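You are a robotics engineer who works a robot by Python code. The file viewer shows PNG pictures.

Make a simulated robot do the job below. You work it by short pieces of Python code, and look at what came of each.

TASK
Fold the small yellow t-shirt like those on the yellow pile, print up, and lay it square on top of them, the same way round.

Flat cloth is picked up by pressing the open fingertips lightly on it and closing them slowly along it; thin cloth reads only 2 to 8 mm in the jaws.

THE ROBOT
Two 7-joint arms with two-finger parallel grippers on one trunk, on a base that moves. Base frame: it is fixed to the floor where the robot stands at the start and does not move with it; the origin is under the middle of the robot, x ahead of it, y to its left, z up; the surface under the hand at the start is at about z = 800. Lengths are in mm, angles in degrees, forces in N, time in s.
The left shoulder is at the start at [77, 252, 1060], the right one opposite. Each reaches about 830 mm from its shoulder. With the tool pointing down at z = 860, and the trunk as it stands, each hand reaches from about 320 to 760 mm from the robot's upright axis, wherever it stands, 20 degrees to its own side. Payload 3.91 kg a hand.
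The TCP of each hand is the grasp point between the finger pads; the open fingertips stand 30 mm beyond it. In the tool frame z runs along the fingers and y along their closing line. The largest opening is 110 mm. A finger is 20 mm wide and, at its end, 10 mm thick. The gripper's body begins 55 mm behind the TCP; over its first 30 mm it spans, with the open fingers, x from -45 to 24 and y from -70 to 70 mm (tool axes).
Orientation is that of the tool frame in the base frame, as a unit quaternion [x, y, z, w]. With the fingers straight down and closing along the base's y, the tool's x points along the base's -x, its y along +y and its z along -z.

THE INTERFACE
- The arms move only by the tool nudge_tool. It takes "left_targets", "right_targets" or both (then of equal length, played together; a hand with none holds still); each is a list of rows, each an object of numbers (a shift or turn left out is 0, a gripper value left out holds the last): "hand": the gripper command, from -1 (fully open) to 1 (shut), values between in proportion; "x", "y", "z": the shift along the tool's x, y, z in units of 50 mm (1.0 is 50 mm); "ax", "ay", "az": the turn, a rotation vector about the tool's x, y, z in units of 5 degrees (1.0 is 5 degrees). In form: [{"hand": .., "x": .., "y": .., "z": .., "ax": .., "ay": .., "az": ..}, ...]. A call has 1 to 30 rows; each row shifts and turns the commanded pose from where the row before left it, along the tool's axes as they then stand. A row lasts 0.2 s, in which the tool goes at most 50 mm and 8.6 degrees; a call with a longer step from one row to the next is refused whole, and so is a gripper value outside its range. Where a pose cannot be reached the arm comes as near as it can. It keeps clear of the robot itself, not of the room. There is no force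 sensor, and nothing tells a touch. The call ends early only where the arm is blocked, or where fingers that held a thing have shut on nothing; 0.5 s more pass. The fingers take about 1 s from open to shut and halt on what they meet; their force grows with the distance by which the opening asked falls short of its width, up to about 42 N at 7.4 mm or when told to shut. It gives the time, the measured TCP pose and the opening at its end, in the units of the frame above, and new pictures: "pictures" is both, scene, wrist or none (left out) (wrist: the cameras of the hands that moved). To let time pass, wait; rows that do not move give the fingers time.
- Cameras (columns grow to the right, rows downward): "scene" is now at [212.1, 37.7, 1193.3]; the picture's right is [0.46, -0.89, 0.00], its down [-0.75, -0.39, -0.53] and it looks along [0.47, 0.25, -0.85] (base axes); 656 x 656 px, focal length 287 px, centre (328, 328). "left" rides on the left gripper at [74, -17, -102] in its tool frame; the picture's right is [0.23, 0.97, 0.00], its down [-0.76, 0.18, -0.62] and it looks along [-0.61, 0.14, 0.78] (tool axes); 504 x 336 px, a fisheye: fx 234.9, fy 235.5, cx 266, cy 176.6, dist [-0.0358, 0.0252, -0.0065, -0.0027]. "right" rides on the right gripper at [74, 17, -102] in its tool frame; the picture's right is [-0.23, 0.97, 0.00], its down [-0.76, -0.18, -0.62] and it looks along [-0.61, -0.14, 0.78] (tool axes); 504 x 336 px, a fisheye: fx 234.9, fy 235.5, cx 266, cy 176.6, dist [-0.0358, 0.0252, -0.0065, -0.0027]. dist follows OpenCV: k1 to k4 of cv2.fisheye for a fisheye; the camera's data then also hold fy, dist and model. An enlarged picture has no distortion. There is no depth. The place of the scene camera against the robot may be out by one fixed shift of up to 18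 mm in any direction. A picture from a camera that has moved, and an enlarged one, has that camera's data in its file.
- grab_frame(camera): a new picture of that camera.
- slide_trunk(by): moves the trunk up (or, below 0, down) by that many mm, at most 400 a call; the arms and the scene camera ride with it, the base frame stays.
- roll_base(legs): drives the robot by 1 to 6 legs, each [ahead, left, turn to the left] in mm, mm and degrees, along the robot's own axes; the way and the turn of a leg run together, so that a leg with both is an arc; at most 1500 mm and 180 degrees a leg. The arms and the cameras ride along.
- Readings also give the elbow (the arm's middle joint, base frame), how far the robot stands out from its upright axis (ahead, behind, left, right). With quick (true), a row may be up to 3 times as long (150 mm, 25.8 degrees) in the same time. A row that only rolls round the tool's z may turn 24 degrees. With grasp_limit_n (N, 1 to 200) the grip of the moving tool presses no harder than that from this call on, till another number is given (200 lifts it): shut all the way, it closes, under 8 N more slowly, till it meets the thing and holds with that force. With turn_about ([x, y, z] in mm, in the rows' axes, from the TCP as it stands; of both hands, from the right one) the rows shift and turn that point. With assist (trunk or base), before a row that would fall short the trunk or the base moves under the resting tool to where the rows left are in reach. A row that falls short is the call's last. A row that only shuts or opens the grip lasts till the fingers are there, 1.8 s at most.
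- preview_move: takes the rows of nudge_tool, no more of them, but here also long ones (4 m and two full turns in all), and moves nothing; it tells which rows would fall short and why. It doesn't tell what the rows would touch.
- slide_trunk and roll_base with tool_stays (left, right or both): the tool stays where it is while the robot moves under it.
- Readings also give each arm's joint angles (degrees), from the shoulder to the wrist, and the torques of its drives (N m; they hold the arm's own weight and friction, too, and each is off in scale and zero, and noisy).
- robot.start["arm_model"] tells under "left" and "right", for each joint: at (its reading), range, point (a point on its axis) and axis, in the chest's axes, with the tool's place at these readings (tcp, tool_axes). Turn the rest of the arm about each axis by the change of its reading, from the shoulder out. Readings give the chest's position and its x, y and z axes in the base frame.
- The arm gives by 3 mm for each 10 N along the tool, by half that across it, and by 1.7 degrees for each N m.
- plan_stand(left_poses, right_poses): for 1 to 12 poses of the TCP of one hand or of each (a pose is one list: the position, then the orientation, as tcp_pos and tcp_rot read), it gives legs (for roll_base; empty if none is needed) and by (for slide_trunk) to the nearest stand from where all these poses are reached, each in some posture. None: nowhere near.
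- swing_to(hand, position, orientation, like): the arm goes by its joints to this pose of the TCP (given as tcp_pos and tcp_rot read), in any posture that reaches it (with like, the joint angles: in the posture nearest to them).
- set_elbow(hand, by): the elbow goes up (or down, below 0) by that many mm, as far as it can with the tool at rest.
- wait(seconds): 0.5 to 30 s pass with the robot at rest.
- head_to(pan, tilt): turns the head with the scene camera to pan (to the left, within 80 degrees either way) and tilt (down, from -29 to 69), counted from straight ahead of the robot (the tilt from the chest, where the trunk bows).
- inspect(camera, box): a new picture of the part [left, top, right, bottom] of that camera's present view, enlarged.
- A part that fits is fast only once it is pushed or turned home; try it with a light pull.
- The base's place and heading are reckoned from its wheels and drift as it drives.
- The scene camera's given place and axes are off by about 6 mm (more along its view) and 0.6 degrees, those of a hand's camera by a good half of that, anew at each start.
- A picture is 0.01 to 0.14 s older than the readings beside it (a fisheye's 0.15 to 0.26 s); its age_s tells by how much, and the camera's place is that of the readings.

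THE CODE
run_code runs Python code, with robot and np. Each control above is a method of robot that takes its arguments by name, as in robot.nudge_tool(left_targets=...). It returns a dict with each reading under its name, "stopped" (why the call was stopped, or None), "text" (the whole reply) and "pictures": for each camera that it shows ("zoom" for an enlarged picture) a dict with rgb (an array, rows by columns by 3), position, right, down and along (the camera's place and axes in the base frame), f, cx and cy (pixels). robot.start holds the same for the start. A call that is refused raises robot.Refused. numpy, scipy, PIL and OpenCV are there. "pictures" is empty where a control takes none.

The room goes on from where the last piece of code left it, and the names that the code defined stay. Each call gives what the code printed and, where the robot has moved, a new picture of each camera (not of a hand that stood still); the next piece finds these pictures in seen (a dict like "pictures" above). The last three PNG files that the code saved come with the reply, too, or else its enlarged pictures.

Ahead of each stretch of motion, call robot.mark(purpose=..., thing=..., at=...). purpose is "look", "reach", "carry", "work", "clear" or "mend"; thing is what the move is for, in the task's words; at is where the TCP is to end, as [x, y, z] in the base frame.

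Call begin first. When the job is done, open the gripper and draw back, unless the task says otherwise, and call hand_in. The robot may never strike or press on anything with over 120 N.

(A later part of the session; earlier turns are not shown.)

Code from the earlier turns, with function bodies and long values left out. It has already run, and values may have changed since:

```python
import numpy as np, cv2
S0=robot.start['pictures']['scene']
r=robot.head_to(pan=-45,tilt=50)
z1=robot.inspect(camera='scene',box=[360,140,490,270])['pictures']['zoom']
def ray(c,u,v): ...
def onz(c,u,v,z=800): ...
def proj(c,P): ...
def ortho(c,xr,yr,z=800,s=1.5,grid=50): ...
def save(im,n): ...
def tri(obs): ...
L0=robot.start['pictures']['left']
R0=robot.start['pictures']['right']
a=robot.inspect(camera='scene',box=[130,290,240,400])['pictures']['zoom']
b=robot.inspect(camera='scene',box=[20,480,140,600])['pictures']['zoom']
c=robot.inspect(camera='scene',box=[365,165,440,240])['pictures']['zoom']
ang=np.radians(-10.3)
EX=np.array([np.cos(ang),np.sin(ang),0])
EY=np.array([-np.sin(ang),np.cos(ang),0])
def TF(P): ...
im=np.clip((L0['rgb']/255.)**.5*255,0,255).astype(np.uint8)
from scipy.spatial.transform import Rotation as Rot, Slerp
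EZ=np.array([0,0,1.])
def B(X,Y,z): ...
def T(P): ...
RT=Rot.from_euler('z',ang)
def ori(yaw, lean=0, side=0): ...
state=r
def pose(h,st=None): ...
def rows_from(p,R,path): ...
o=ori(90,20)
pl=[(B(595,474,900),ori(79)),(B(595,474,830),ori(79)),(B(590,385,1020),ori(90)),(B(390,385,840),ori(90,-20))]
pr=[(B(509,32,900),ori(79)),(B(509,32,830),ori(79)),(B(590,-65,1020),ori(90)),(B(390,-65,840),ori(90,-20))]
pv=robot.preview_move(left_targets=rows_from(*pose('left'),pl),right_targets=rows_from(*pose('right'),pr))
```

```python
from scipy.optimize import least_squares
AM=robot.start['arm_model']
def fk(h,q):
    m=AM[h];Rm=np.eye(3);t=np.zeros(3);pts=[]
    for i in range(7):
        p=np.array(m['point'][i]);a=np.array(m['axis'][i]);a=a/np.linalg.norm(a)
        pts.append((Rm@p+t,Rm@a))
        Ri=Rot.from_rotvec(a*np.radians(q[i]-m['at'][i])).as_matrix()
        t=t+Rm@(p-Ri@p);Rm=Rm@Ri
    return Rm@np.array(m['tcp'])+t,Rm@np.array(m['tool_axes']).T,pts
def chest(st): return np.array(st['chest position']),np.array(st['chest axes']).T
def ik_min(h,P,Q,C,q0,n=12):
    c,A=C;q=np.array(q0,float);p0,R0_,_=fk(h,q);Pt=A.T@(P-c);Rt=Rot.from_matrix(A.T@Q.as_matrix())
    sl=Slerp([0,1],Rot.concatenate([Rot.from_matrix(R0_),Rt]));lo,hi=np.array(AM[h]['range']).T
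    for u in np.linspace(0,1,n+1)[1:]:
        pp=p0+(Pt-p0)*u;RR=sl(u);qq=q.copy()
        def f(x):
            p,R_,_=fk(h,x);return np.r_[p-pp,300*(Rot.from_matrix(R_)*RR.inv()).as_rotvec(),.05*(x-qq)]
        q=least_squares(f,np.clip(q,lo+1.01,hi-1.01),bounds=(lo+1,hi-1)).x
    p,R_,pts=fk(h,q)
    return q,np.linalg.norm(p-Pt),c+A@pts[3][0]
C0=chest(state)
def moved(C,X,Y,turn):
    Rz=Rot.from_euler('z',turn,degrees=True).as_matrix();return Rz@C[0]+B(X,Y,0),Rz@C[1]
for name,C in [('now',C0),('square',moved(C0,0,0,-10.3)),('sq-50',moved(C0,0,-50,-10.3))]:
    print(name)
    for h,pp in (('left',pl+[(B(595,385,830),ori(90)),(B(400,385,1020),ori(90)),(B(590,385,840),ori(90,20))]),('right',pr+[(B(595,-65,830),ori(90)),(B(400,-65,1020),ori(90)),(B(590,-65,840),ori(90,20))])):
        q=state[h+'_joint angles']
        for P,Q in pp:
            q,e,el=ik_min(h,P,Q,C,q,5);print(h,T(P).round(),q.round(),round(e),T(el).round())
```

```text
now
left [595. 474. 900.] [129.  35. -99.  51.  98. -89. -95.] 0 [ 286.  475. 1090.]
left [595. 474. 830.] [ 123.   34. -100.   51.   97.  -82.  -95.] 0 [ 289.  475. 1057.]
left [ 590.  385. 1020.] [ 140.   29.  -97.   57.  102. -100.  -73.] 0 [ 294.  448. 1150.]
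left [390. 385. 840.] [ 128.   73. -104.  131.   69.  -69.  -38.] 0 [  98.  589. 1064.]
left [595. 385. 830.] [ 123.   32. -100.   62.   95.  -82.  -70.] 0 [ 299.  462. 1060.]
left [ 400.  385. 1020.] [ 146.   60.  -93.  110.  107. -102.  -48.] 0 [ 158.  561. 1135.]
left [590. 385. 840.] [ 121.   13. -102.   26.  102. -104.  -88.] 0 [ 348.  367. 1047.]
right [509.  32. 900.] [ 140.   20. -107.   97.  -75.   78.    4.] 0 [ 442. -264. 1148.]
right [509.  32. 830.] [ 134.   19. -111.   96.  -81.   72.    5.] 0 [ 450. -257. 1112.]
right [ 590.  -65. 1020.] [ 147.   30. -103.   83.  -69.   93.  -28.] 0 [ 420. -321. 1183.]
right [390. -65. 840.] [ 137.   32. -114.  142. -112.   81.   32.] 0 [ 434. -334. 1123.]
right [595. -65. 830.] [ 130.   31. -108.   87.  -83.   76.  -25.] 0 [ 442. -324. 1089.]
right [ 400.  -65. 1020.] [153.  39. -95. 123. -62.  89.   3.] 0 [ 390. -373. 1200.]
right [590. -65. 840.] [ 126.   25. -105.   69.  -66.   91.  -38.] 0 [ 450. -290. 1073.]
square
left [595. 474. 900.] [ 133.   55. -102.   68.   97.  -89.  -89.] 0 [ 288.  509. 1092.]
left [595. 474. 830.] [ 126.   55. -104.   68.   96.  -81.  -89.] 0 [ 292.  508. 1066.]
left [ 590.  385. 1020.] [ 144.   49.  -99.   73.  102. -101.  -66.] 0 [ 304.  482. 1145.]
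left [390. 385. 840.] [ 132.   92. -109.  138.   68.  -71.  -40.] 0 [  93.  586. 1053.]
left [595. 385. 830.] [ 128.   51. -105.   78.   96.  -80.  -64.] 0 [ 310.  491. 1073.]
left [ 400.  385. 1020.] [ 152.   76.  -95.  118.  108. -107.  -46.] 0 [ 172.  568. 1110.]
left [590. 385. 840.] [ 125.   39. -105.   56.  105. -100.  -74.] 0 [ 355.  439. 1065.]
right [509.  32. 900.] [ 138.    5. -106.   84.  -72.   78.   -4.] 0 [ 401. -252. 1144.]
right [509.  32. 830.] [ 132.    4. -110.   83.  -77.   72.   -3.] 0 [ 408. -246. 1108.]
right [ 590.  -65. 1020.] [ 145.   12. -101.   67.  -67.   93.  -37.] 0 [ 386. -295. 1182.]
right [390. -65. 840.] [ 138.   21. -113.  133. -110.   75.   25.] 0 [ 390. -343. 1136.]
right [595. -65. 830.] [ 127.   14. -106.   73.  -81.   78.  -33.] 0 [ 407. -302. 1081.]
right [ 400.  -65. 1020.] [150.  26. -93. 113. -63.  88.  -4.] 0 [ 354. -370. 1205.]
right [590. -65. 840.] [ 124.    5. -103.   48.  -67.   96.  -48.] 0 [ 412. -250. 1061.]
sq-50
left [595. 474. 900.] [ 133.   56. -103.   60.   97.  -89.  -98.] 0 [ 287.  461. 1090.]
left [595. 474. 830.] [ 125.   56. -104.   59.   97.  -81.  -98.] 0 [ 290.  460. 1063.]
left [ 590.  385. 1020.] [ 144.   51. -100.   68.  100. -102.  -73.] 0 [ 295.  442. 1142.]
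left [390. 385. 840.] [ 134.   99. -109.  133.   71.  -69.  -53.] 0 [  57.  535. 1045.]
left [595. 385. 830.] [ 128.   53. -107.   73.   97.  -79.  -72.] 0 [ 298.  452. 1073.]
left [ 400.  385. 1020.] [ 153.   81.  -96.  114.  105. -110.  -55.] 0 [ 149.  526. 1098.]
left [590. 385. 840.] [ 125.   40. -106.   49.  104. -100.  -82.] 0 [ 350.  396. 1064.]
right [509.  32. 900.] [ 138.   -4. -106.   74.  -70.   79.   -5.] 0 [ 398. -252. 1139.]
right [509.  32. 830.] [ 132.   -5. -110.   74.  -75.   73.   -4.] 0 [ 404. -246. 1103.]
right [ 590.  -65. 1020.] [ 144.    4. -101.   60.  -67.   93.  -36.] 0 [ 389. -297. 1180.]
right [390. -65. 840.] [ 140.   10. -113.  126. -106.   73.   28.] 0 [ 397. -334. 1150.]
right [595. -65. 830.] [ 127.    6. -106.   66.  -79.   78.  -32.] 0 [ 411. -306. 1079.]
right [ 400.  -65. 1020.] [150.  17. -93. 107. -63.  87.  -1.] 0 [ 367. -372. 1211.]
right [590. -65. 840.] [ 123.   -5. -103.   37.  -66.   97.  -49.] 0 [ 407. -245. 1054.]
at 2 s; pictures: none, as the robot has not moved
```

```python
robot.mark(purpose='reach',thing='small yellow t-shirt',at=[440,110,1140])
r=robot.roll_base(legs=[[-15,-60,-10.4]]);state=r
print(r['text'])
S2=r['pictures']['scene']
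pc=proj(S2,[570,-800,830]);print(pc)
z4=robot.inspect(camera='scene',box=[int(pc[0]-65),int(pc[1]-65),int(pc[0]+65),int(pc[1]+65)])['pictures']['zoom'];save(z4['rgb'],'a.png')
z5=robot.inspect(camera='scene',box=[330,40,560,270])['pictures']['zoom'];save(np.clip((z5['rgb']/255.)**.6*255,0,255).astype(np.uint8),'b.png')
print(S2['position'])
```

```text
time_s: 3.4
left_tcp_pos: [448.5, 109.7, 1140.1]
left_tcp_rot: [0.089, 0.996, -0.002, 0.004]
left_grip_width: 110.0
left_joint angles: [163.4, 48.9, -94.7, 103.4, 123.0, -108.2, 58.9]
left_joint torques: [14.5, -4.02, 9.75, -2.71, -0.01, 0.07, -0.02]
left_elbow: [323.0, 370.1, 1216.1]
right_tcp_pos: [373.8, -233.1, 1057.8]
right_tcp_rot: [0.089, 0.996, 0.001, 0.002]
right_grip_width: 110.0
right_joint angles: [147.3, 30.7, -85.2, 109.8, -63.9, 98.4, -98.0]
right_joint torques: [17.06, -0.17, 8.67, -2.51, 0.01, 0.09, 0.06]
right_elbow: [253.1, -511.0, 1189.0]
trunk travel left (down, up): [-323.0, 192.0]
robot x, y, heading: [-19.0, -58.9, -10.3]
stands out: [480.0, 310.0, 550.0, 460.0]
chest position: [39.0, -70.3, 1070.6]
chest axes: [[0.831, -0.1501, -0.5357], [0.1781, 0.984, 0.0006], [0.527, -0.0959, 0.8444]]
head pan, tilt: [-44.9, 49.9]
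[341.86530515 203.42321888]
[ 169.5 -160.3 1205.2]
at 3 s; pictures: scene, right, left, a.png, b.png
```

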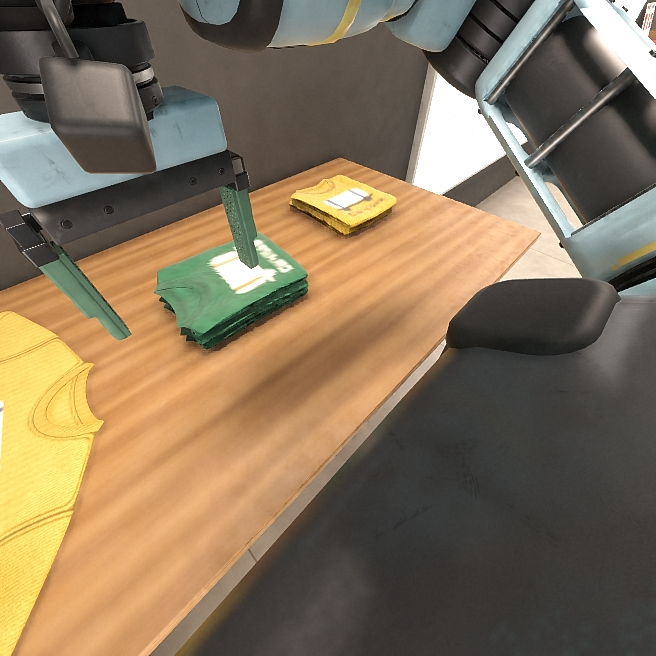

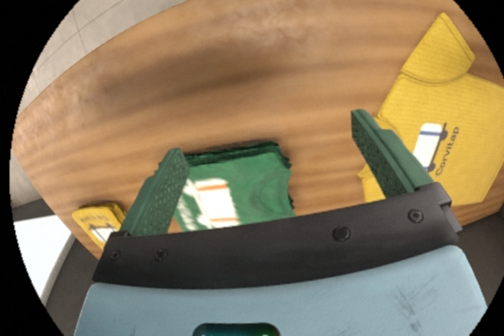

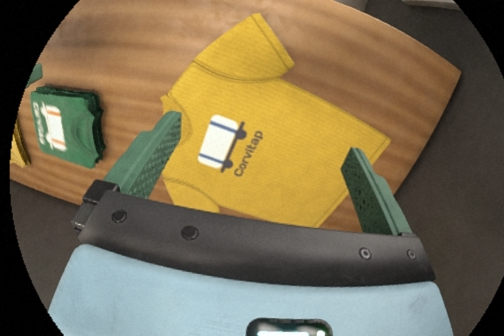

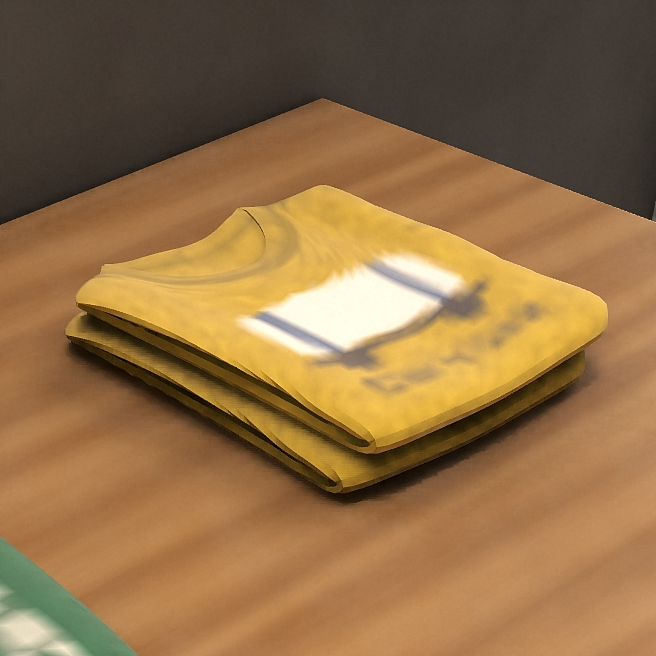

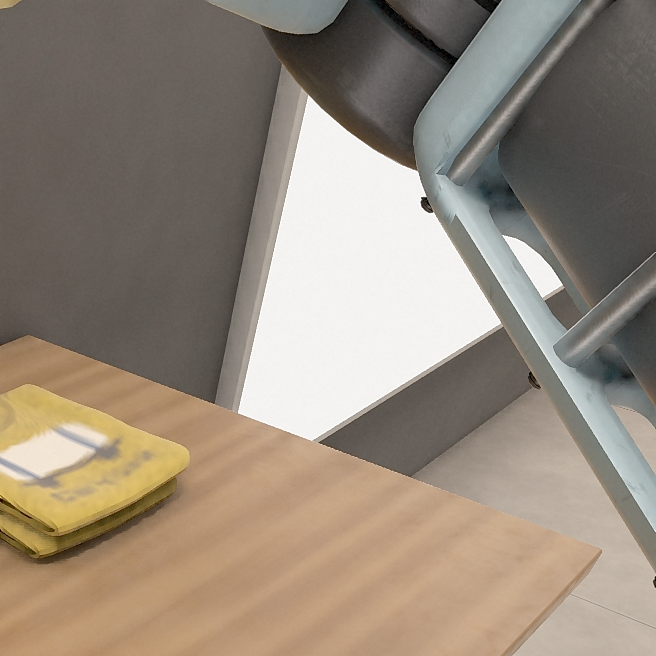

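```python
prs={'tablecorner':((302,80),(323,98)),'colR':((231,176),(243,207)),'colL':((97,219),(104,264)),'cornerTopL':((361,410),(372,447)),'cornerBotL':((317,447),(338,486)),'stripeL':((251,276),(261,313)),'stripeR':((365,238),(373,261)),'farR':((314,160),(324,185)),'nearR':((604,300),(607,310))}
for k,(a_,b_) in prs.items():
    P,e=tri([(z1,*a_),(z4,*b_)]);print(k,T(P).round(),e,T(onz(z4,*b_,835)).round())
def orthoT(c,Xr,Yr,z=800,s=1.5,grid=50):
    c2=dict(c)
    for k in ('position','right','down','along'): c2[k]=T(c[k])
    return ortho(c2,Xr,Yr,z,s,grid)
L1=seen['left'];R1=seen['right']
save(np.hstack([orthoT(z1,(540,880),(-860,-520),z=838,s=2),orthoT(z4,(540,880),(-860,-520),z=838,s=2)]),'a.png')
robot.mark(purpose='look',thing='small yellow t-shirt',at=[448,110,1140])
r=robot.head_to(pan=25,tilt=55);state=r
S3=r['pictures']['scene']
save(np.hstack([orthoT(S3,(250,950),(-150,600),z=803,s=1),orthoT(L1,(250,950),(-150,600),z=803,s=1)]),'b.png')
```

```text
tablecorner [ 997. -987.  797.] [0.4, 0.4] [ 921. -906.  835.]
colR [ 854. -765.  826.] [0.4, 0.4] [ 838. -750.  835.]
colL [ 847. -648.  831.] [0.3, 0.3] [ 840. -643.  835.]
cornerTopL [ 613. -617.  829.] [0.9, 0.9] [ 605. -608.  835.]
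cornerBotL [ 627. -609.  805.] [0.7, 0.7] [ 594. -572.  835.]
stripeL [ 744. -671.  831.] [0.6, 0.6] [ 737. -664.  835.]
stripeR [ 736. -752.  835.] [0.1, 0.1] [ 736. -752.  835.]
farR [ 831. -812.  832.] [0.6, 0.6] [ 825. -806.  835.]
nearR [ 613. -805.  832.] [1.1, 1.1] [ 608. -798.  835.]
at 5 s; pictures: scene, a.png, b.png
```

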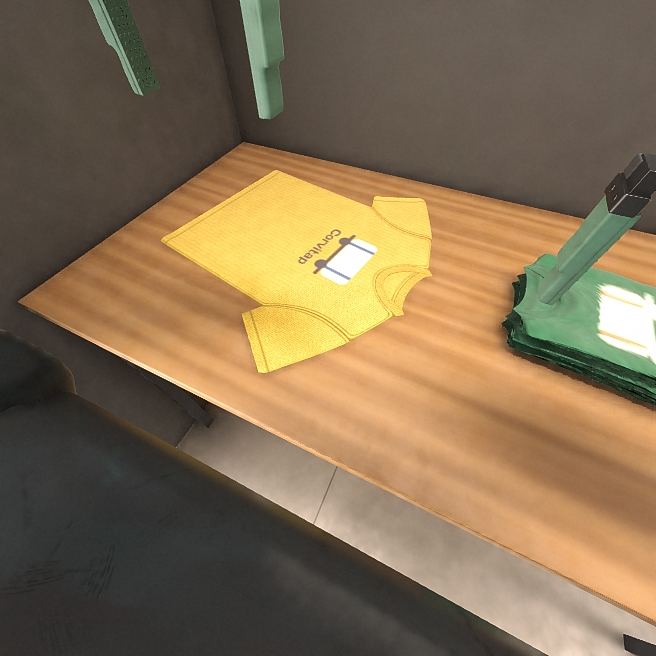

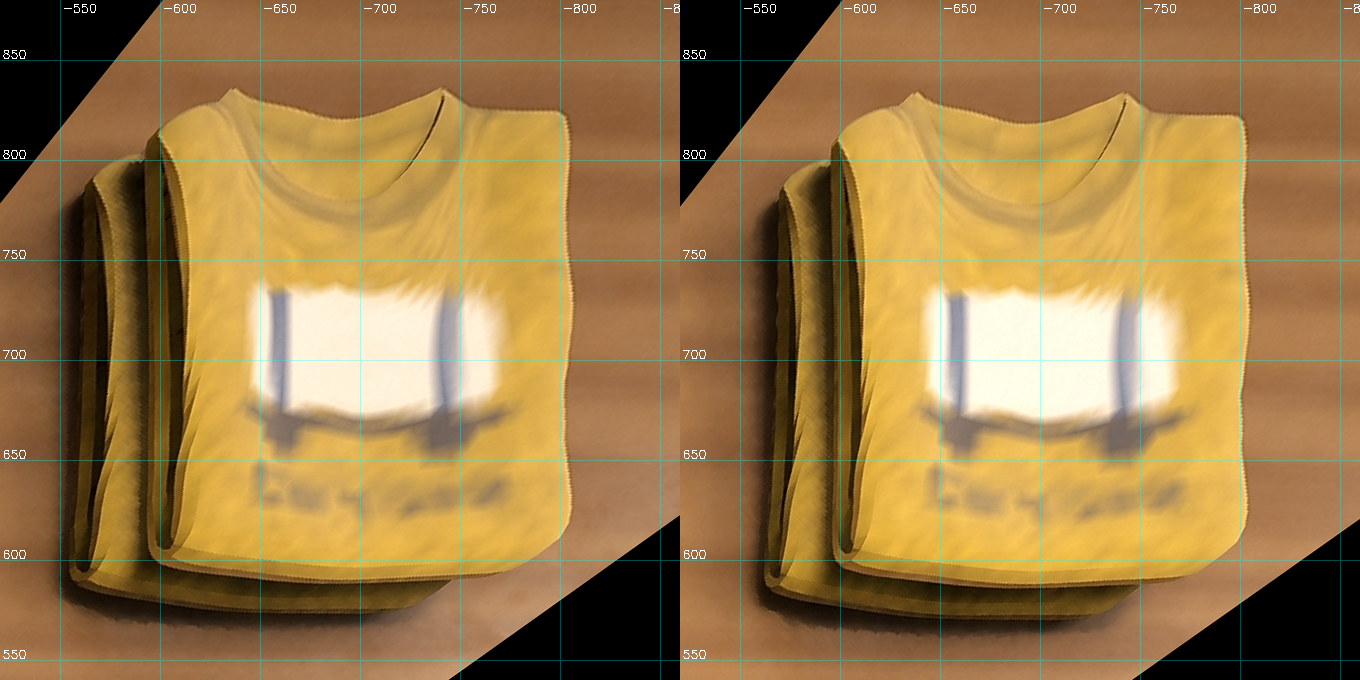

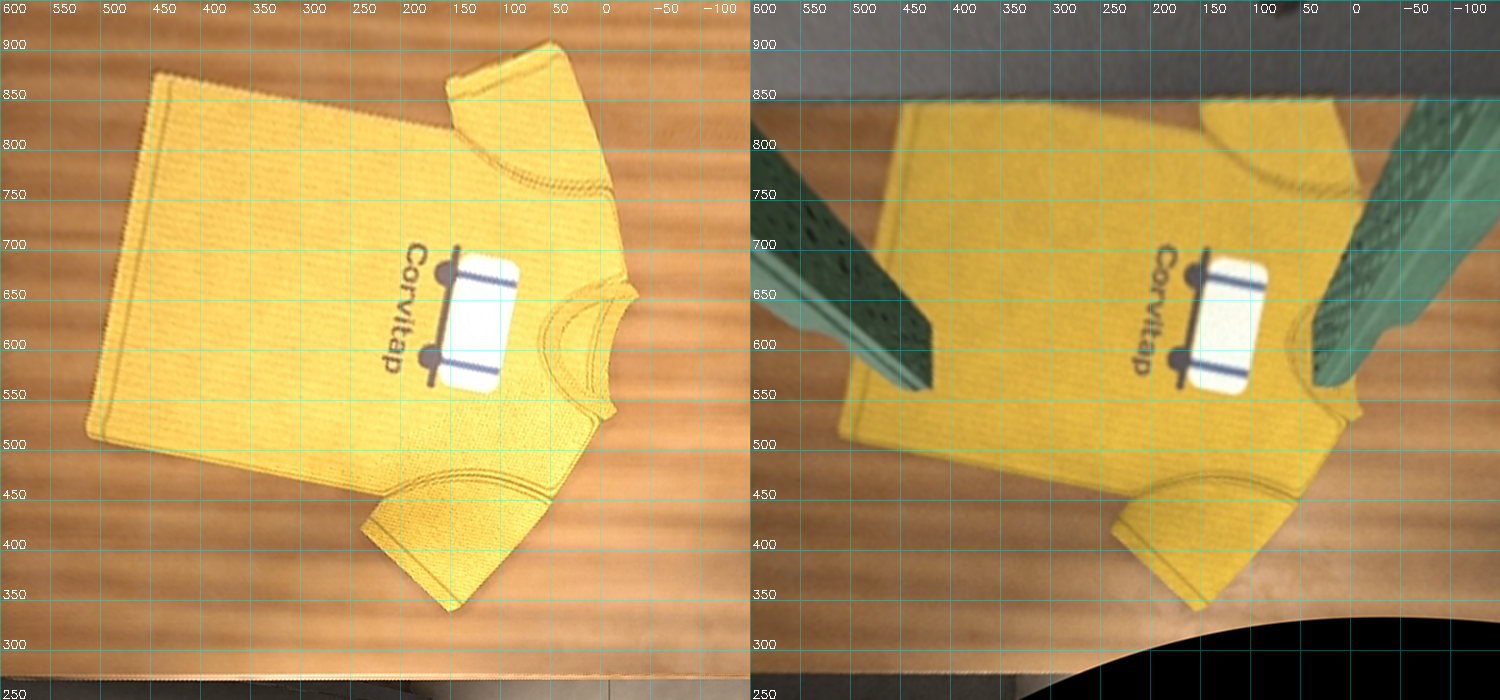

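```python
from scipy.interpolate import PchipInterpolator
def seg(start,wps,n,ease=True,w0=None,us=None):
    # start=(p,R); wps=[(p,R,width or None)], smooth path of n rows
    P=np.array([start[0]]+[w[0] for w in wps]);Rs=Rot.concatenate([start[1]]+[w[1] for w in wps])
    if us is None:
        d=np.linalg.norm(np.diff(P,axis=0),axis=1)+1e-3;u=np.r_[0,np.cumsum(d)]/d.sum()
    else: u=np.array(us,float)
    f=PchipInterpolator(u,P);sl=Slerp(u,Rs)
    ws=None
    if w0 is not None:
        ws=[w0]
        for w in wps: ws.append(w[2] if len(w)>2 and w[2] is not None else ws[-1])
    out=[]
    for k in range(1,n+1):
        x=k/n
        if ease: x=.4*x+.6*(.5-.5*np.cos(np.pi*x))
        x=min(x,1.)
        out.append((f(x),sl(x),None if ws is None else float(np.interp(x,u,ws))))
    return out
CMD={h:pose(h) for h in('left','right')}
def report(r):
    print('t',r['time_s'],'stopped',r['stopped'])
    for h in('left','right'):
        p,R=pose(h,r);print(h,T(p).round(1),'cmd',T(CMD[h][0]).round(1),'angerr',round(np.degrees((R*CMD[h][1].inv()).magnitude()),1),'w',r[h+'_grip_width'],'elb',T(r[h+'_elbow']).round(),'q',np.round(r[h+'_joint angles']).astype(int).tolist(),'tq',r[h+'_joint torques'])
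def play(L=None,R=None,pictures=None,check=True,quiet=False,**kw):
    global state
    a={}
    if L: a['left_targets']=rows_from(*CMD['left'],L)
    if R: a['right_targets']=rows_from(*CMD['right'],R)
    if check:
        pv=robot.preview_move(**a)
        if 'every row is in reach' not in pv['text']: raise Exception(pv['text'])
    if pictures: a['pictures']=pictures
    r=robot.nudge_tool(**a,**kw);state=r
    if L: CMD['left']=L[-1][:2]
    if R: CMD['right']=R[-1][:2]
    if not quiet: report(r)
    if r['stopped']: print(r['text'])
    return r
GL=(591.6,477.7);GR=(507,42.7)
robot.mark(purpose='reach',thing='small yellow t-shirt',at=B(*GL,832).round().tolist())
L=seg(CMD['left'],[(B(580,455,935),ori(90),52),(B(*GL,865),ori(79),52)],20,w0=110)
R=seg(CMD['right'],[(B(500,28,920),ori(90),52),(B(*GR,865),ori(79),52)],20,w0=110)
r=play(L,R,pictures='both')
```

```text
t 9.7 stopped None
left [591.2 476.8 864.7] cmd [591.6 477.7 865. ] angerr 0.1 w 53.4 elb [ 285.  444. 1071.] q [126, 54, -100, 54, 95, -86, -102] tq [19.32, -0.34, 9.67, -0.21, -0.21, 0.08, 0.02]
right [506.5  42.7 864.7] cmd [507.   42.7 865. ] angerr 0.3 w 52.0 elb [ 387. -234. 1119.] q [134, -9, -109, 68, -71, 76, -7] tq [20.35, 1.93, 7.86, -2.01, -0.1, 0.05, -0.02]
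at 10 s; pictures: scene, right, left
```

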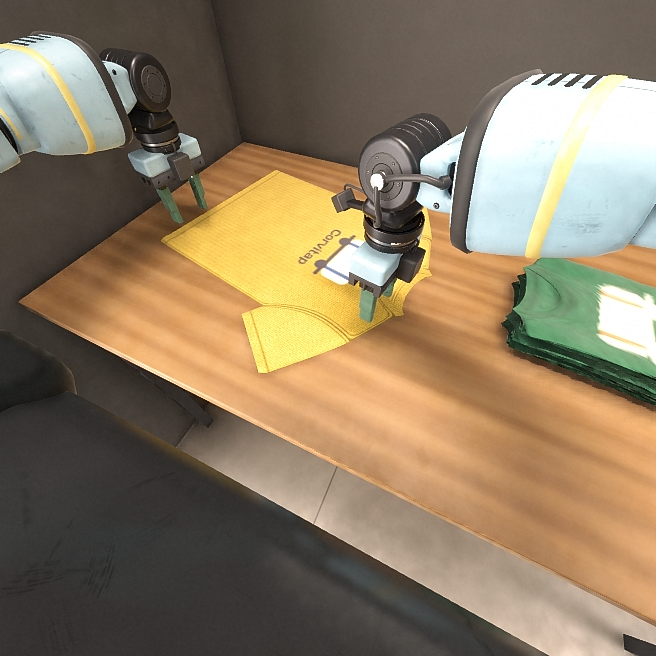

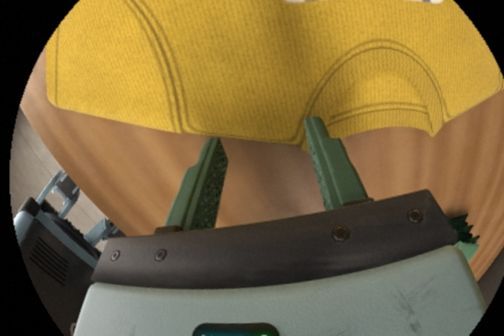

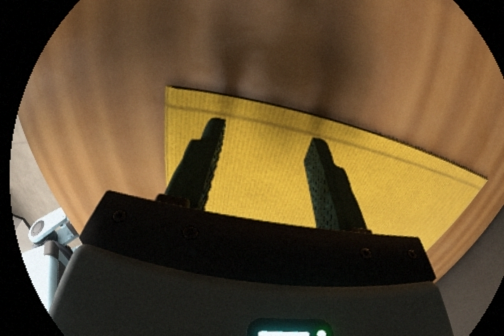

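```python
L2=seen['left'];R2=seen['right']
def foot(im,Xr,Yr,s,P,Q,w):
    for sg in(-1,1):
        c=[T(P+Q.apply([a_,sg*(w/2+b_),30])) for a_,b_ in((-10,0),(10,0),(10,10),(-10,10))]
        cv2.polylines(im,[np.array([[(Yr[1]-p[1])*s,(Xr[1]-p[0])*s] for p in c]).round().astype(np.int32)],True,(255,0,0),1)
    return im
a=foot(orthoT(L2,(470,900),(350,570),z=803,s=2),(470,900),(350,570),2,*CMD['left'],52)
b=foot(orthoT(R2,(320,750),(-70,200),z=803,s=2),(320,750),(-70,200),2,*CMD['right'],52)
save(np.hstack([a,b]),'a.png')
for z in(795,800,805,810):
    h1,h2=onz(L2,166,86,z),onz(L2,488,181,z);c1,c2=onz(R2,434,136,z),onz(R2,304,150,z);s1=onz(R2,48,103,z)
    print(z,T(h1).round(),T(h2).round(),np.linalg.norm(h1-h2).round(),T(c1).round(),T(c2).round(),T(s1).round(),np.linalg.norm(c1-s1).round())
print(tri([(L2,166,86),(L1,391,141)]),tri([(L2,166,86),(L0,319,151)]))
print(tri([(R2,48,103),(R1,445,12)]),tri([(R2,434,136),(R1,359,175)]))
```

```text
795 [510. 504. 795.] [912. 421. 795.] 410.0 [658. -35. 795.] [525.  -0. 795.] [312. 171. 795.] 403.0
800 [513. 505. 800.] [902. 425. 800.] 398.0 [655. -30. 800.] [526.   3. 800.] [319. 169. 800.] 391.0
805 [515. 507. 805.] [893. 428. 805.] 386.0 [651. -26. 805.] [526.   6. 805.] [325. 168. 805.] 379.0
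810 [517. 508. 810.] [883. 432. 810.] 374.0 [648. -22. 810.] [526.   9. 810.] [332. 166. 810.] 367.0
(array([597.8, 407.8, 807.5]), [0.8, 0.8]) (array([598.3, 407.7, 807.7]), [0.5, 0.5])
(array([358.1, 101.9, 810.6]), [1.4, 1.4]) (array([ 634.5, -139.3,  808.1]), [0.3, 0.3])
at 10 s; pictures: a.png
```

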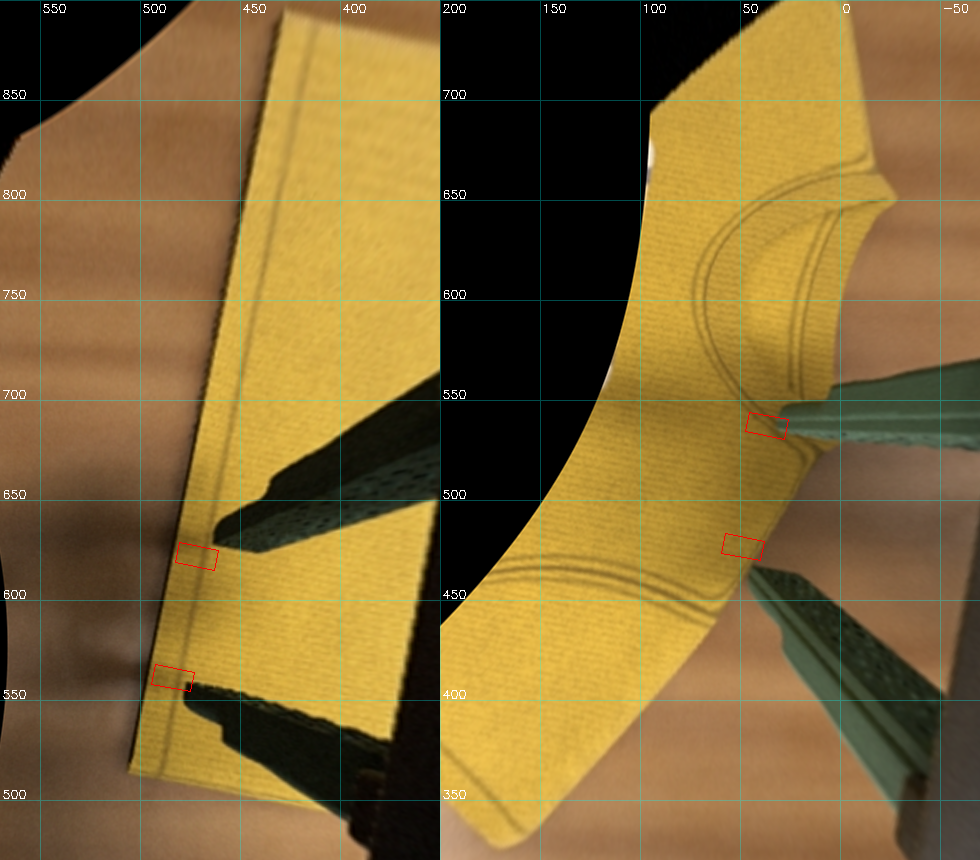

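```python
def tips(h,st,c,k=4):
    P,Q=pose(h,st);w=st[h+'_grip_width']
    im=cv2.resize(np.clip((c['rgb']/255.)**.6*255,0,255).astype(np.uint8),None,fx=k,fy=k,interpolation=cv2.INTER_CUBIC)
    for sg in(-1,1):
        pts_=np.array([P+Q.apply([a_,sg*(w/2+b_),30]) for a_,b_ in((-10,0),(10,0),(10,10),(-10,10))])
        cv2.polylines(im,[(proj(c,pts_)*k).round().astype(np.int32)],True,(255,0,0),1)
    return im[80*k:220*k,150*k:380*k]
save(np.vstack([tips('left',state,L2),tips('right',state,R2)]),'a.png')
a=foot(orthoT(L2,(480,700),(400,540),z=808,s=4),(480,700),(400,540),4,B(594.3,470,800),ori(79),52)
b=foot(orthoT(R2,(440,660),(-40,160),z=808,s=4),(440,660),(-40,160),4,B(503,52,800),ori(79),52)
save(np.hstack([a,b]),'b.png')
```

```text
at 10 s; pictures: a.png, b.png
```

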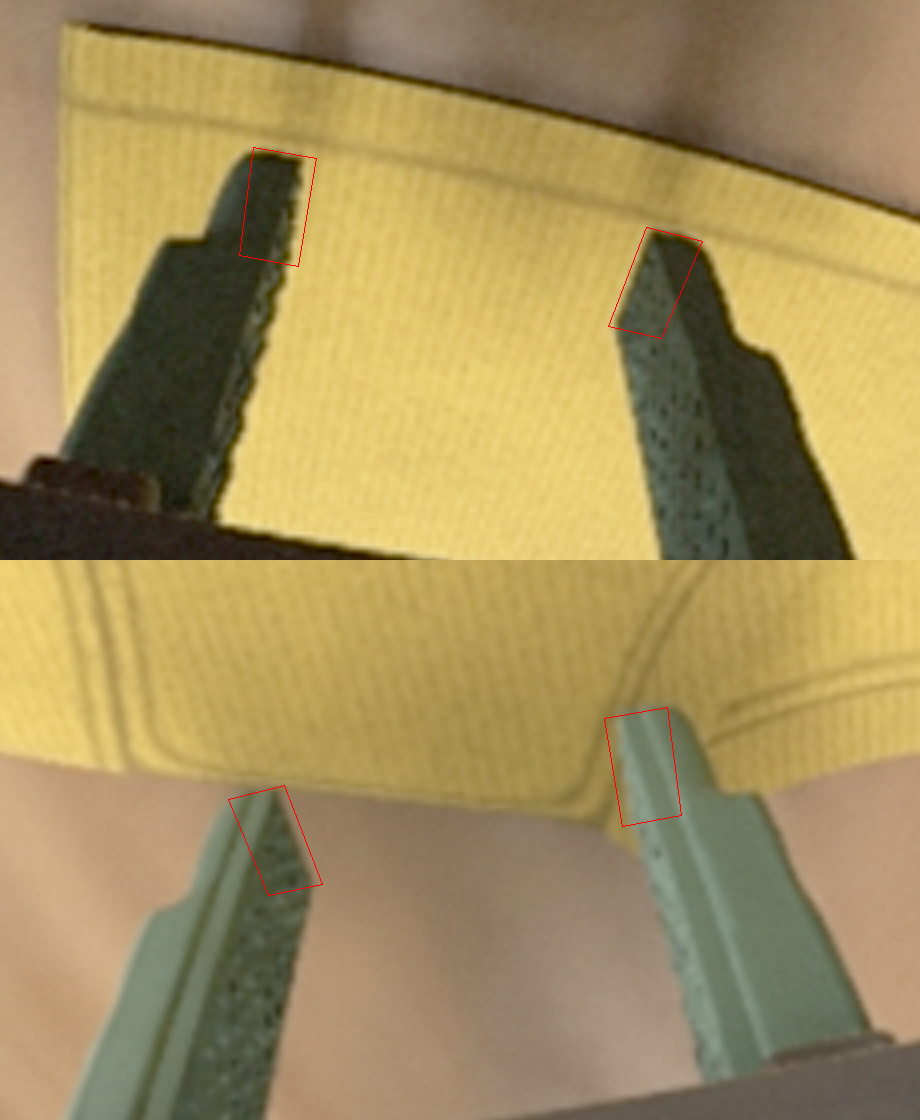

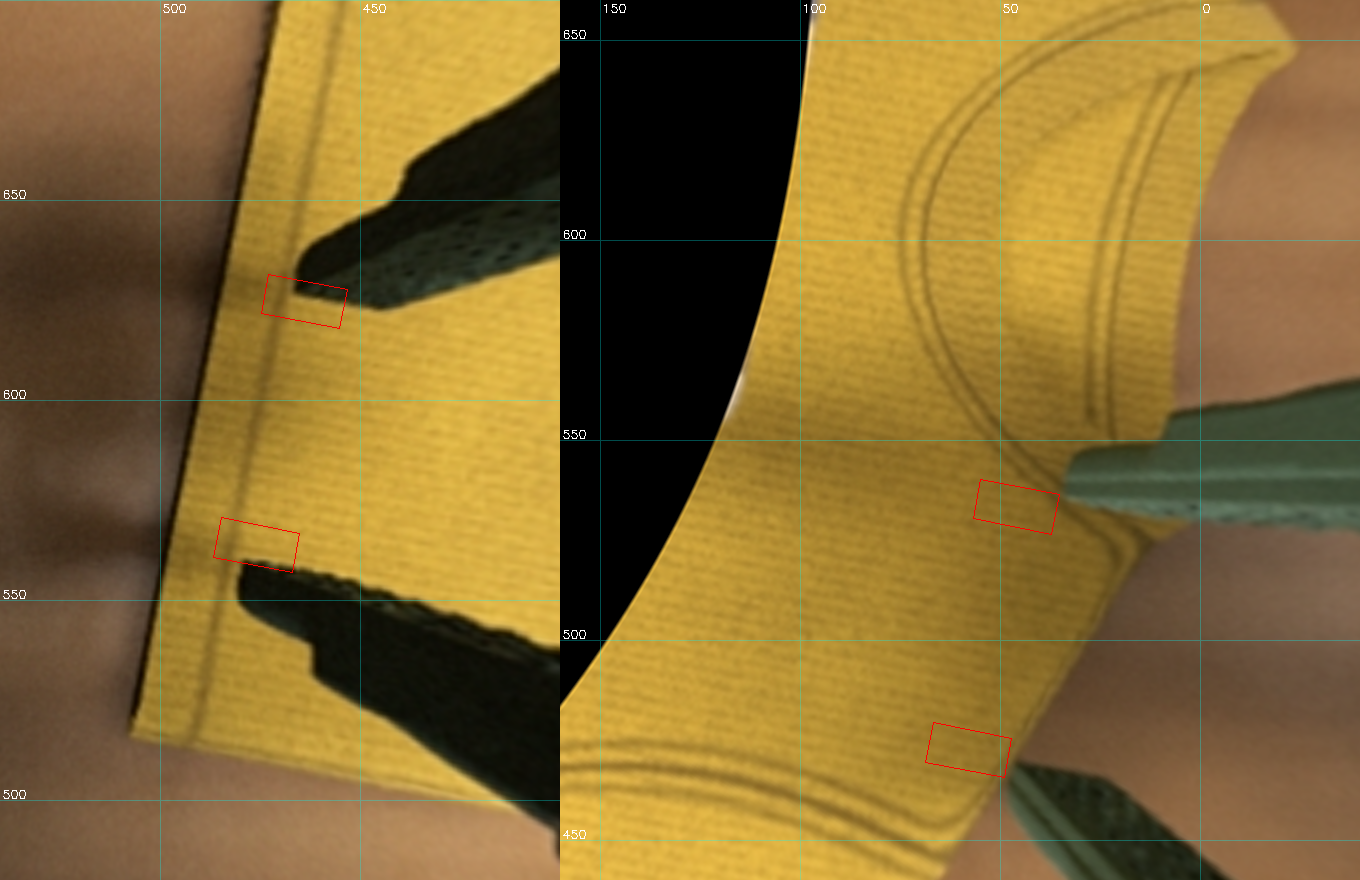

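```python
def jac(h,st):
    c,A=chest(st);p,R_,pts=fk(h,st[h+'_joint angles'])
    return np.array([A@np.cross(a,p-q)/1000 for q,a in pts])  # 7x3
def force(h,st,ref):
    J=jac(h,st);dt=np.array(st[h+'_joint torques'])-np.array(ref[h+'_joint torques'])
    return T(-np.linalg.lstsq(J,dt,rcond=None)[0]).round(1)
GL=(594,471);GR=(501.5,52)
r=play(seg(CMD['left'],[(B(*GL,841),ori(79))],4),seg(CMD['right'],[(B(*GR,841),ori(79))],4))
ref=r
for z in (838,835):
    r=play([(B(*GL,z),ori(79))],[(B(*GR,z),ori(79))],quiet=True,check=False)
    print(z,[(h,T(pose(h)[0]).round(1).tolist(),force(h,r,ref).tolist()) for h in('left','right')])
```

```text
t 10.8 stopped None
left [593.5 470.5 840.9] cmd [594. 471. 841.] angerr 0.1 w 53.4 elb [ 288.  441. 1061.] q [124, 54, -99, 54, 95, -84, -101] tq [19.96, -0.05, 9.59, -0.3, -0.07, 0.0, -0.09]
right [501.6  51.7 841.2] cmd [501.5  52.  841. ] angerr 0.3 w 52.0 elb [ 387. -225. 1105.] q [132, -11, -110, 67, -72, 74, -6] tq [20.44, 1.4, 7.65, -1.63, -0.08, 0.08, 0.08]
838 [('left', [593.8, 470.4, 838.5], [0.9, -0.3, 3.2]), ('right', [501.2, 51.9, 837.7], [1.1, 0.3, -1.5])]
835 [('left', [593.5, 470.5, 838.0], [-2.3, -0.3, 9.2]), ('right', [500.9, 51.5, 835.9], [1.1, 0.2, 1.7])]
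at 12 s; pictures: scene, right, left
```

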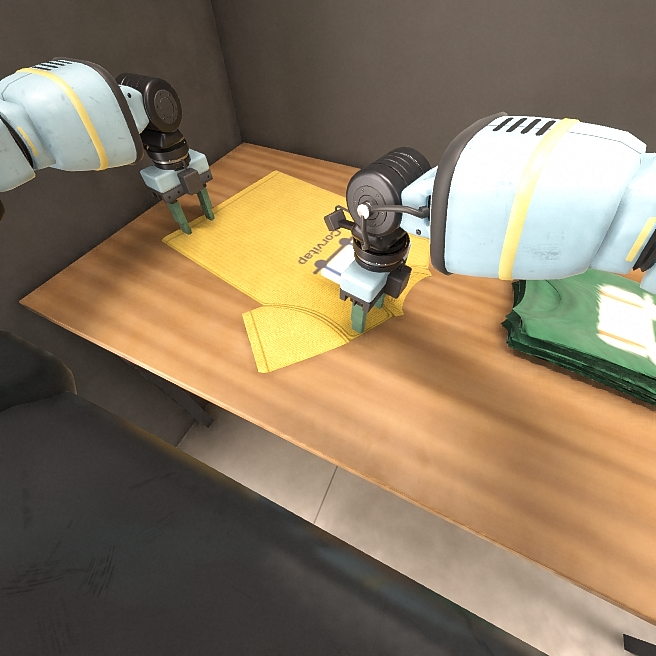

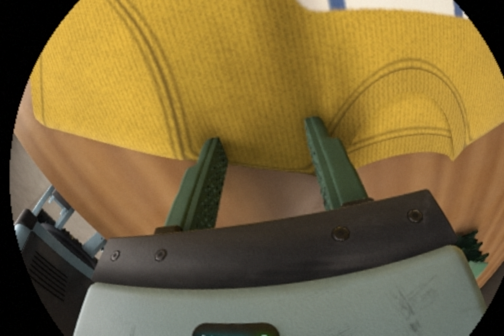

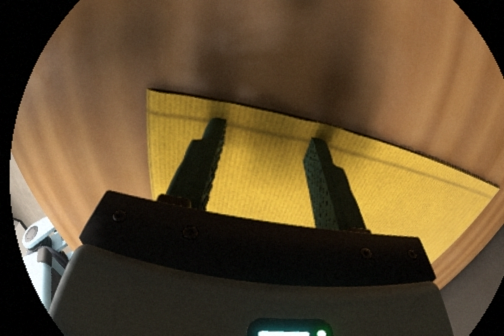

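```python
def pinch(zl,zr,w0=52,n=8):
    out=[]
    for h,z in(('left',zl),('right',zr)):
        p,Q=CMD[h];p=np.array([p[0],p[1],z])
        ws=[w0]+list(np.linspace(w0,0,n+1)[1:])+[0,0]
        out.append([(p,Q,w) for w in ws])
    return play(*out,check=False)
r=pinch(835.5,833.5)
print([(h,force(h,r,ref).tolist()) for h in('left','right')])
a=robot.inspect(camera='left',box=[180,60,350,230])['pictures']['zoom'];b=robot.inspect(camera='right',box=[180,60,350,230])['pictures']['zoom']
save(np.hstack([a['rgb'],b['rgb']]),'a.png')
```

```text
t 16.1 stopped None
left [592.8 470.5 837.8] cmd [594.  471.  835.5] angerr 0.2 w 3.7 elb [ 288.  442. 1059.] q [123, 54, -99, 54, 95, -84, -101] tq [16.28, -0.64, 7.44, -0.29, -0.17, 0.22, -0.07]
right [500.9  52.  835.9] cmd [501.5  52.  833.5] angerr 0.4 w 3.8 elb [ 387. -225. 1101.] q [132, -10, -110, 67, -73, 74, -6] tq [18.58, 1.27, 6.83, -1.74, -0.03, 0.02, 0.03]
[('left', [-2.0, -0.3, 8.2]), ('right', [-1.0, -0.9, 4.3])]
at 16 s; pictures: scene, right, left, a.png
```

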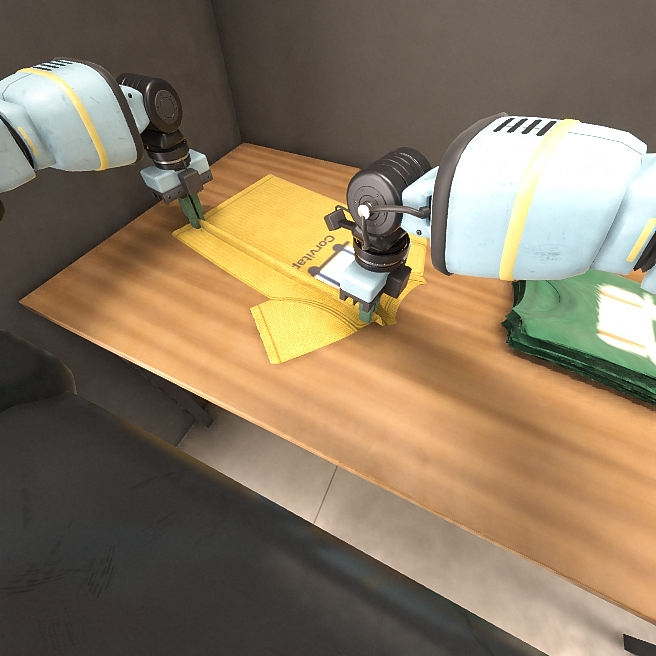

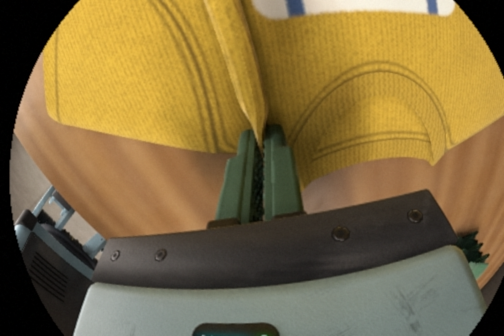

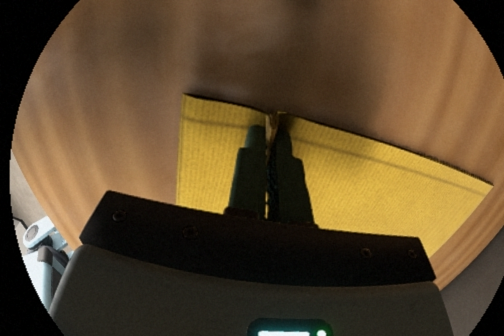

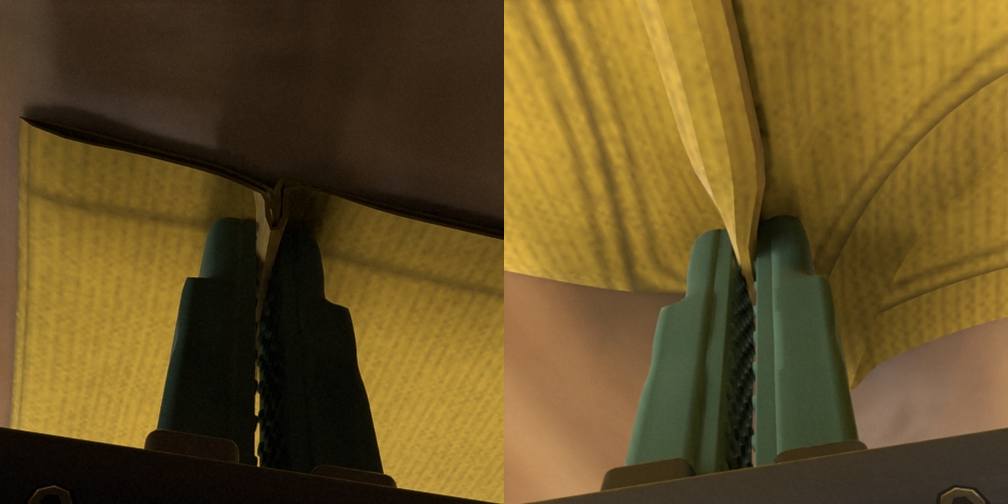

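```python
YL,YR=405,-25
robot.mark(purpose='work',thing='small yellow t-shirt',at=B(395,YL,846).round().tolist())
def line_path(c0,wps,n,half,yaws=None):
    pass
L=seg(CMD['left'],[(B(600,462,880),ori(81)),(B(610,YL,1030),ori(90))],14,us=[0,.23,1])
R=seg(CMD['right'],[(B(528,38,880),ori(81)),(B(610,YR,1030),ori(90))],14,us=[0,.23,1])
print([round(float(np.linalg.norm(a[0]-b[0]))) for a,b in zip(L,R)])
r=play(L,R)
a=robot.inspect(camera='scene',box=[100,60,460,420])['pictures']['zoom'];save(a['rgb'],'a.png')
```

```text
[429, 430, 430, 430, 430, 430, 430, 430, 430, 430, 430, 430, 430, 430]
Traceback (most recent call last):
  File "code16", line 9, in <module>
    r=play(L,R)
  File "code11", line 33, in play
    if 'every row is in reach' not in pv['text']: raise Exception(pv['text'])
                                                  ^^^^^^^^^^^^^^^^^^^^^^^^^^^
Exception: right hand would fall short: row 13, 14 (row 13: the arm would meet the robot's body; short by 12.0 mm and 1.0 degrees; the last pose is in reach with the trunk moved by 50.0 mm; with assist the robot looks for a place from which the rows are in reach)
at 16 s; pictures: scene
```

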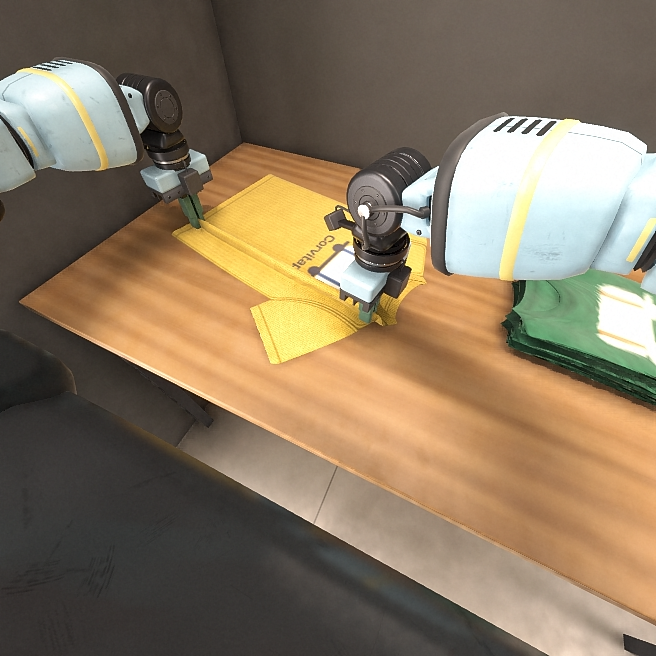

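```python
def pv2(L,R):
    a={}
    if L: a['left_targets']=rows_from(*CMD['left'],L)
    if R: a['right_targets']=rows_from(*CMD['right'],R)
    return robot.preview_move(**a)['text']
for XT,ZT,YL,lt,XE,le in[(600,1030,395,-10,395,-20),(600,1030,385,-15,395,-20),(590,1025,385,-10,405,-20),(600,1030,385,0,410,-15)]:
    YR=YL-430
    L=seg(CMD['left'],[(B(598,460,880),ori(81)),(B(XT,YL,ZT),ori(90,lt))],14,us=[0,.23,1])
    R=seg(CMD['right'],[(B(526,36,880),ori(81)),(B(XT,YR,ZT),ori(90,lt))],14,us=[0,.23,1])
    L2_=seg(L[-1],[(B(XE,YL,846),ori(90,le))],14);R2_=seg(R[-1],[(B(XE,YR,846),ori(90,le))],14)
    print(XT,ZT,YL,lt,XE,le,pv2(L+L2_+[(B(XE-40,YL,890),ori(90,le))],R+R2_+[(B(XE-40,YR,890),ori(90,le))]))
```

```text
600 1030 395 -10 395 -20 every row is in reach
600 1030 385 -15 395 -20 every row is in reach
590 1025 385 -10 405 -20 every row is in reach
600 1030 385 0 410 -15 every row is in reach
at 16 s; pictures: scene
```

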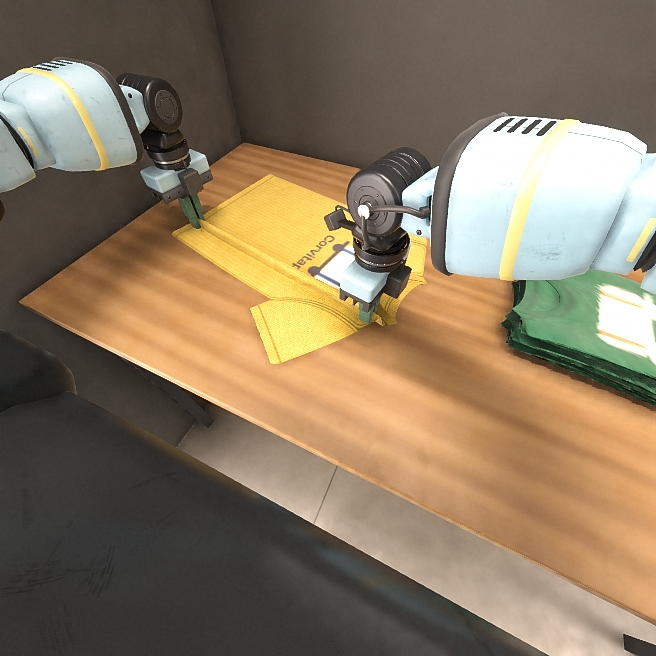

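```python
YL=395;YR=YL-430
for XE in(395,415):
    def chain(Y): return [(B(600,Y,1030),ori(90,-10)),(B(XE,Y,846),ori(90,-20)),(B(XE,Y,900),ori(90,0)),(B(XE+185,Y,880),ori(90,0)),(B(XE+185,Y,835),ori(90,0)),(B(XE+110,Y,970),ori(90,0)),(B(XE-5,Y,1025),ori(90,0)),(B(XE+180,Y,850),ori(90,20)),(B(XE+215,Y,890),ori(90,20))]
    print(XE,pv2(chain(YL),chain(YR)))
L=seg(CMD['left'],[(B(598,460,880),ori(81)),(B(600,YL,1030),ori(90,-10))],14,us=[0,.23,1])
R=seg(CMD['right'],[(B(526,36,880),ori(81)),(B(600,YR,1030),ori(90,-10))],14,us=[0,.23,1])
r=play(L,R)
a=robot.inspect(camera='scene',box=[100,60,460,420])['pictures']['zoom'];save(a['rgb'],'a.png')
```

```text
395 right hand would fall short: row 9 (row 9: the arm would meet the robot's body; short by 51.0 mm and 0.0 degrees; no clear posture reaches the last pose from here; it does with the base 100.0 mm ahead and 0.0 to the left; it does with the tool turned by [16.0, -24.0, -7.0] degrees about the base axes; with assist the robot looks for a place from which the rows are in reach)
415 left hand would fall short: row 9 (row 9: the arm is stretched; short by 26.0 mm and 0.0 degrees; no clear posture reaches the last pose from here; it does with the base 100.0 mm ahead and 0.0 to the left; it does with the tool turned by [16.0, -24.0, -7.0] degrees about the base axes; with assist the robot looks for a place from which the rows are in reach)
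right hand would fall short: row 8, 9 (row 8: the arm is stretched; short by 20.0 mm and 2.0 degrees; no clear posture reaches the last pose from here; it does with the base 100.0 mm ahead and 0.0 to the left; it does with the tool turned by [16.0, -24.0, -7.0] degrees about the base axes; with assist the robot looks for a place from which the rows are in reach)
t 19.5 stopped None
left [ 599.6  394.8 1029.7] cmd [ 600.  395. 1030.] angerr 0.2 w 3.7 elb [ 274.  443. 1133.] q [142, 54, -94, 69, 94, -96, -75] tq [19.86, -2.69, 10.92, -0.24, -0.25, 0.14, 0.01]
right [ 600.1  -34.6 1030. ] cmd [ 600.  -35. 1030.] angerr 0.2 w 3.8 elb [ 373. -274. 1190.] q [146, -2, -103, 56, -71, 87, -34] tq [21.93, 2.84, 7.55, -2.99, -0.23, 0.17, -0.04]
at 20 s; pictures: scene, right, left, a.png
```

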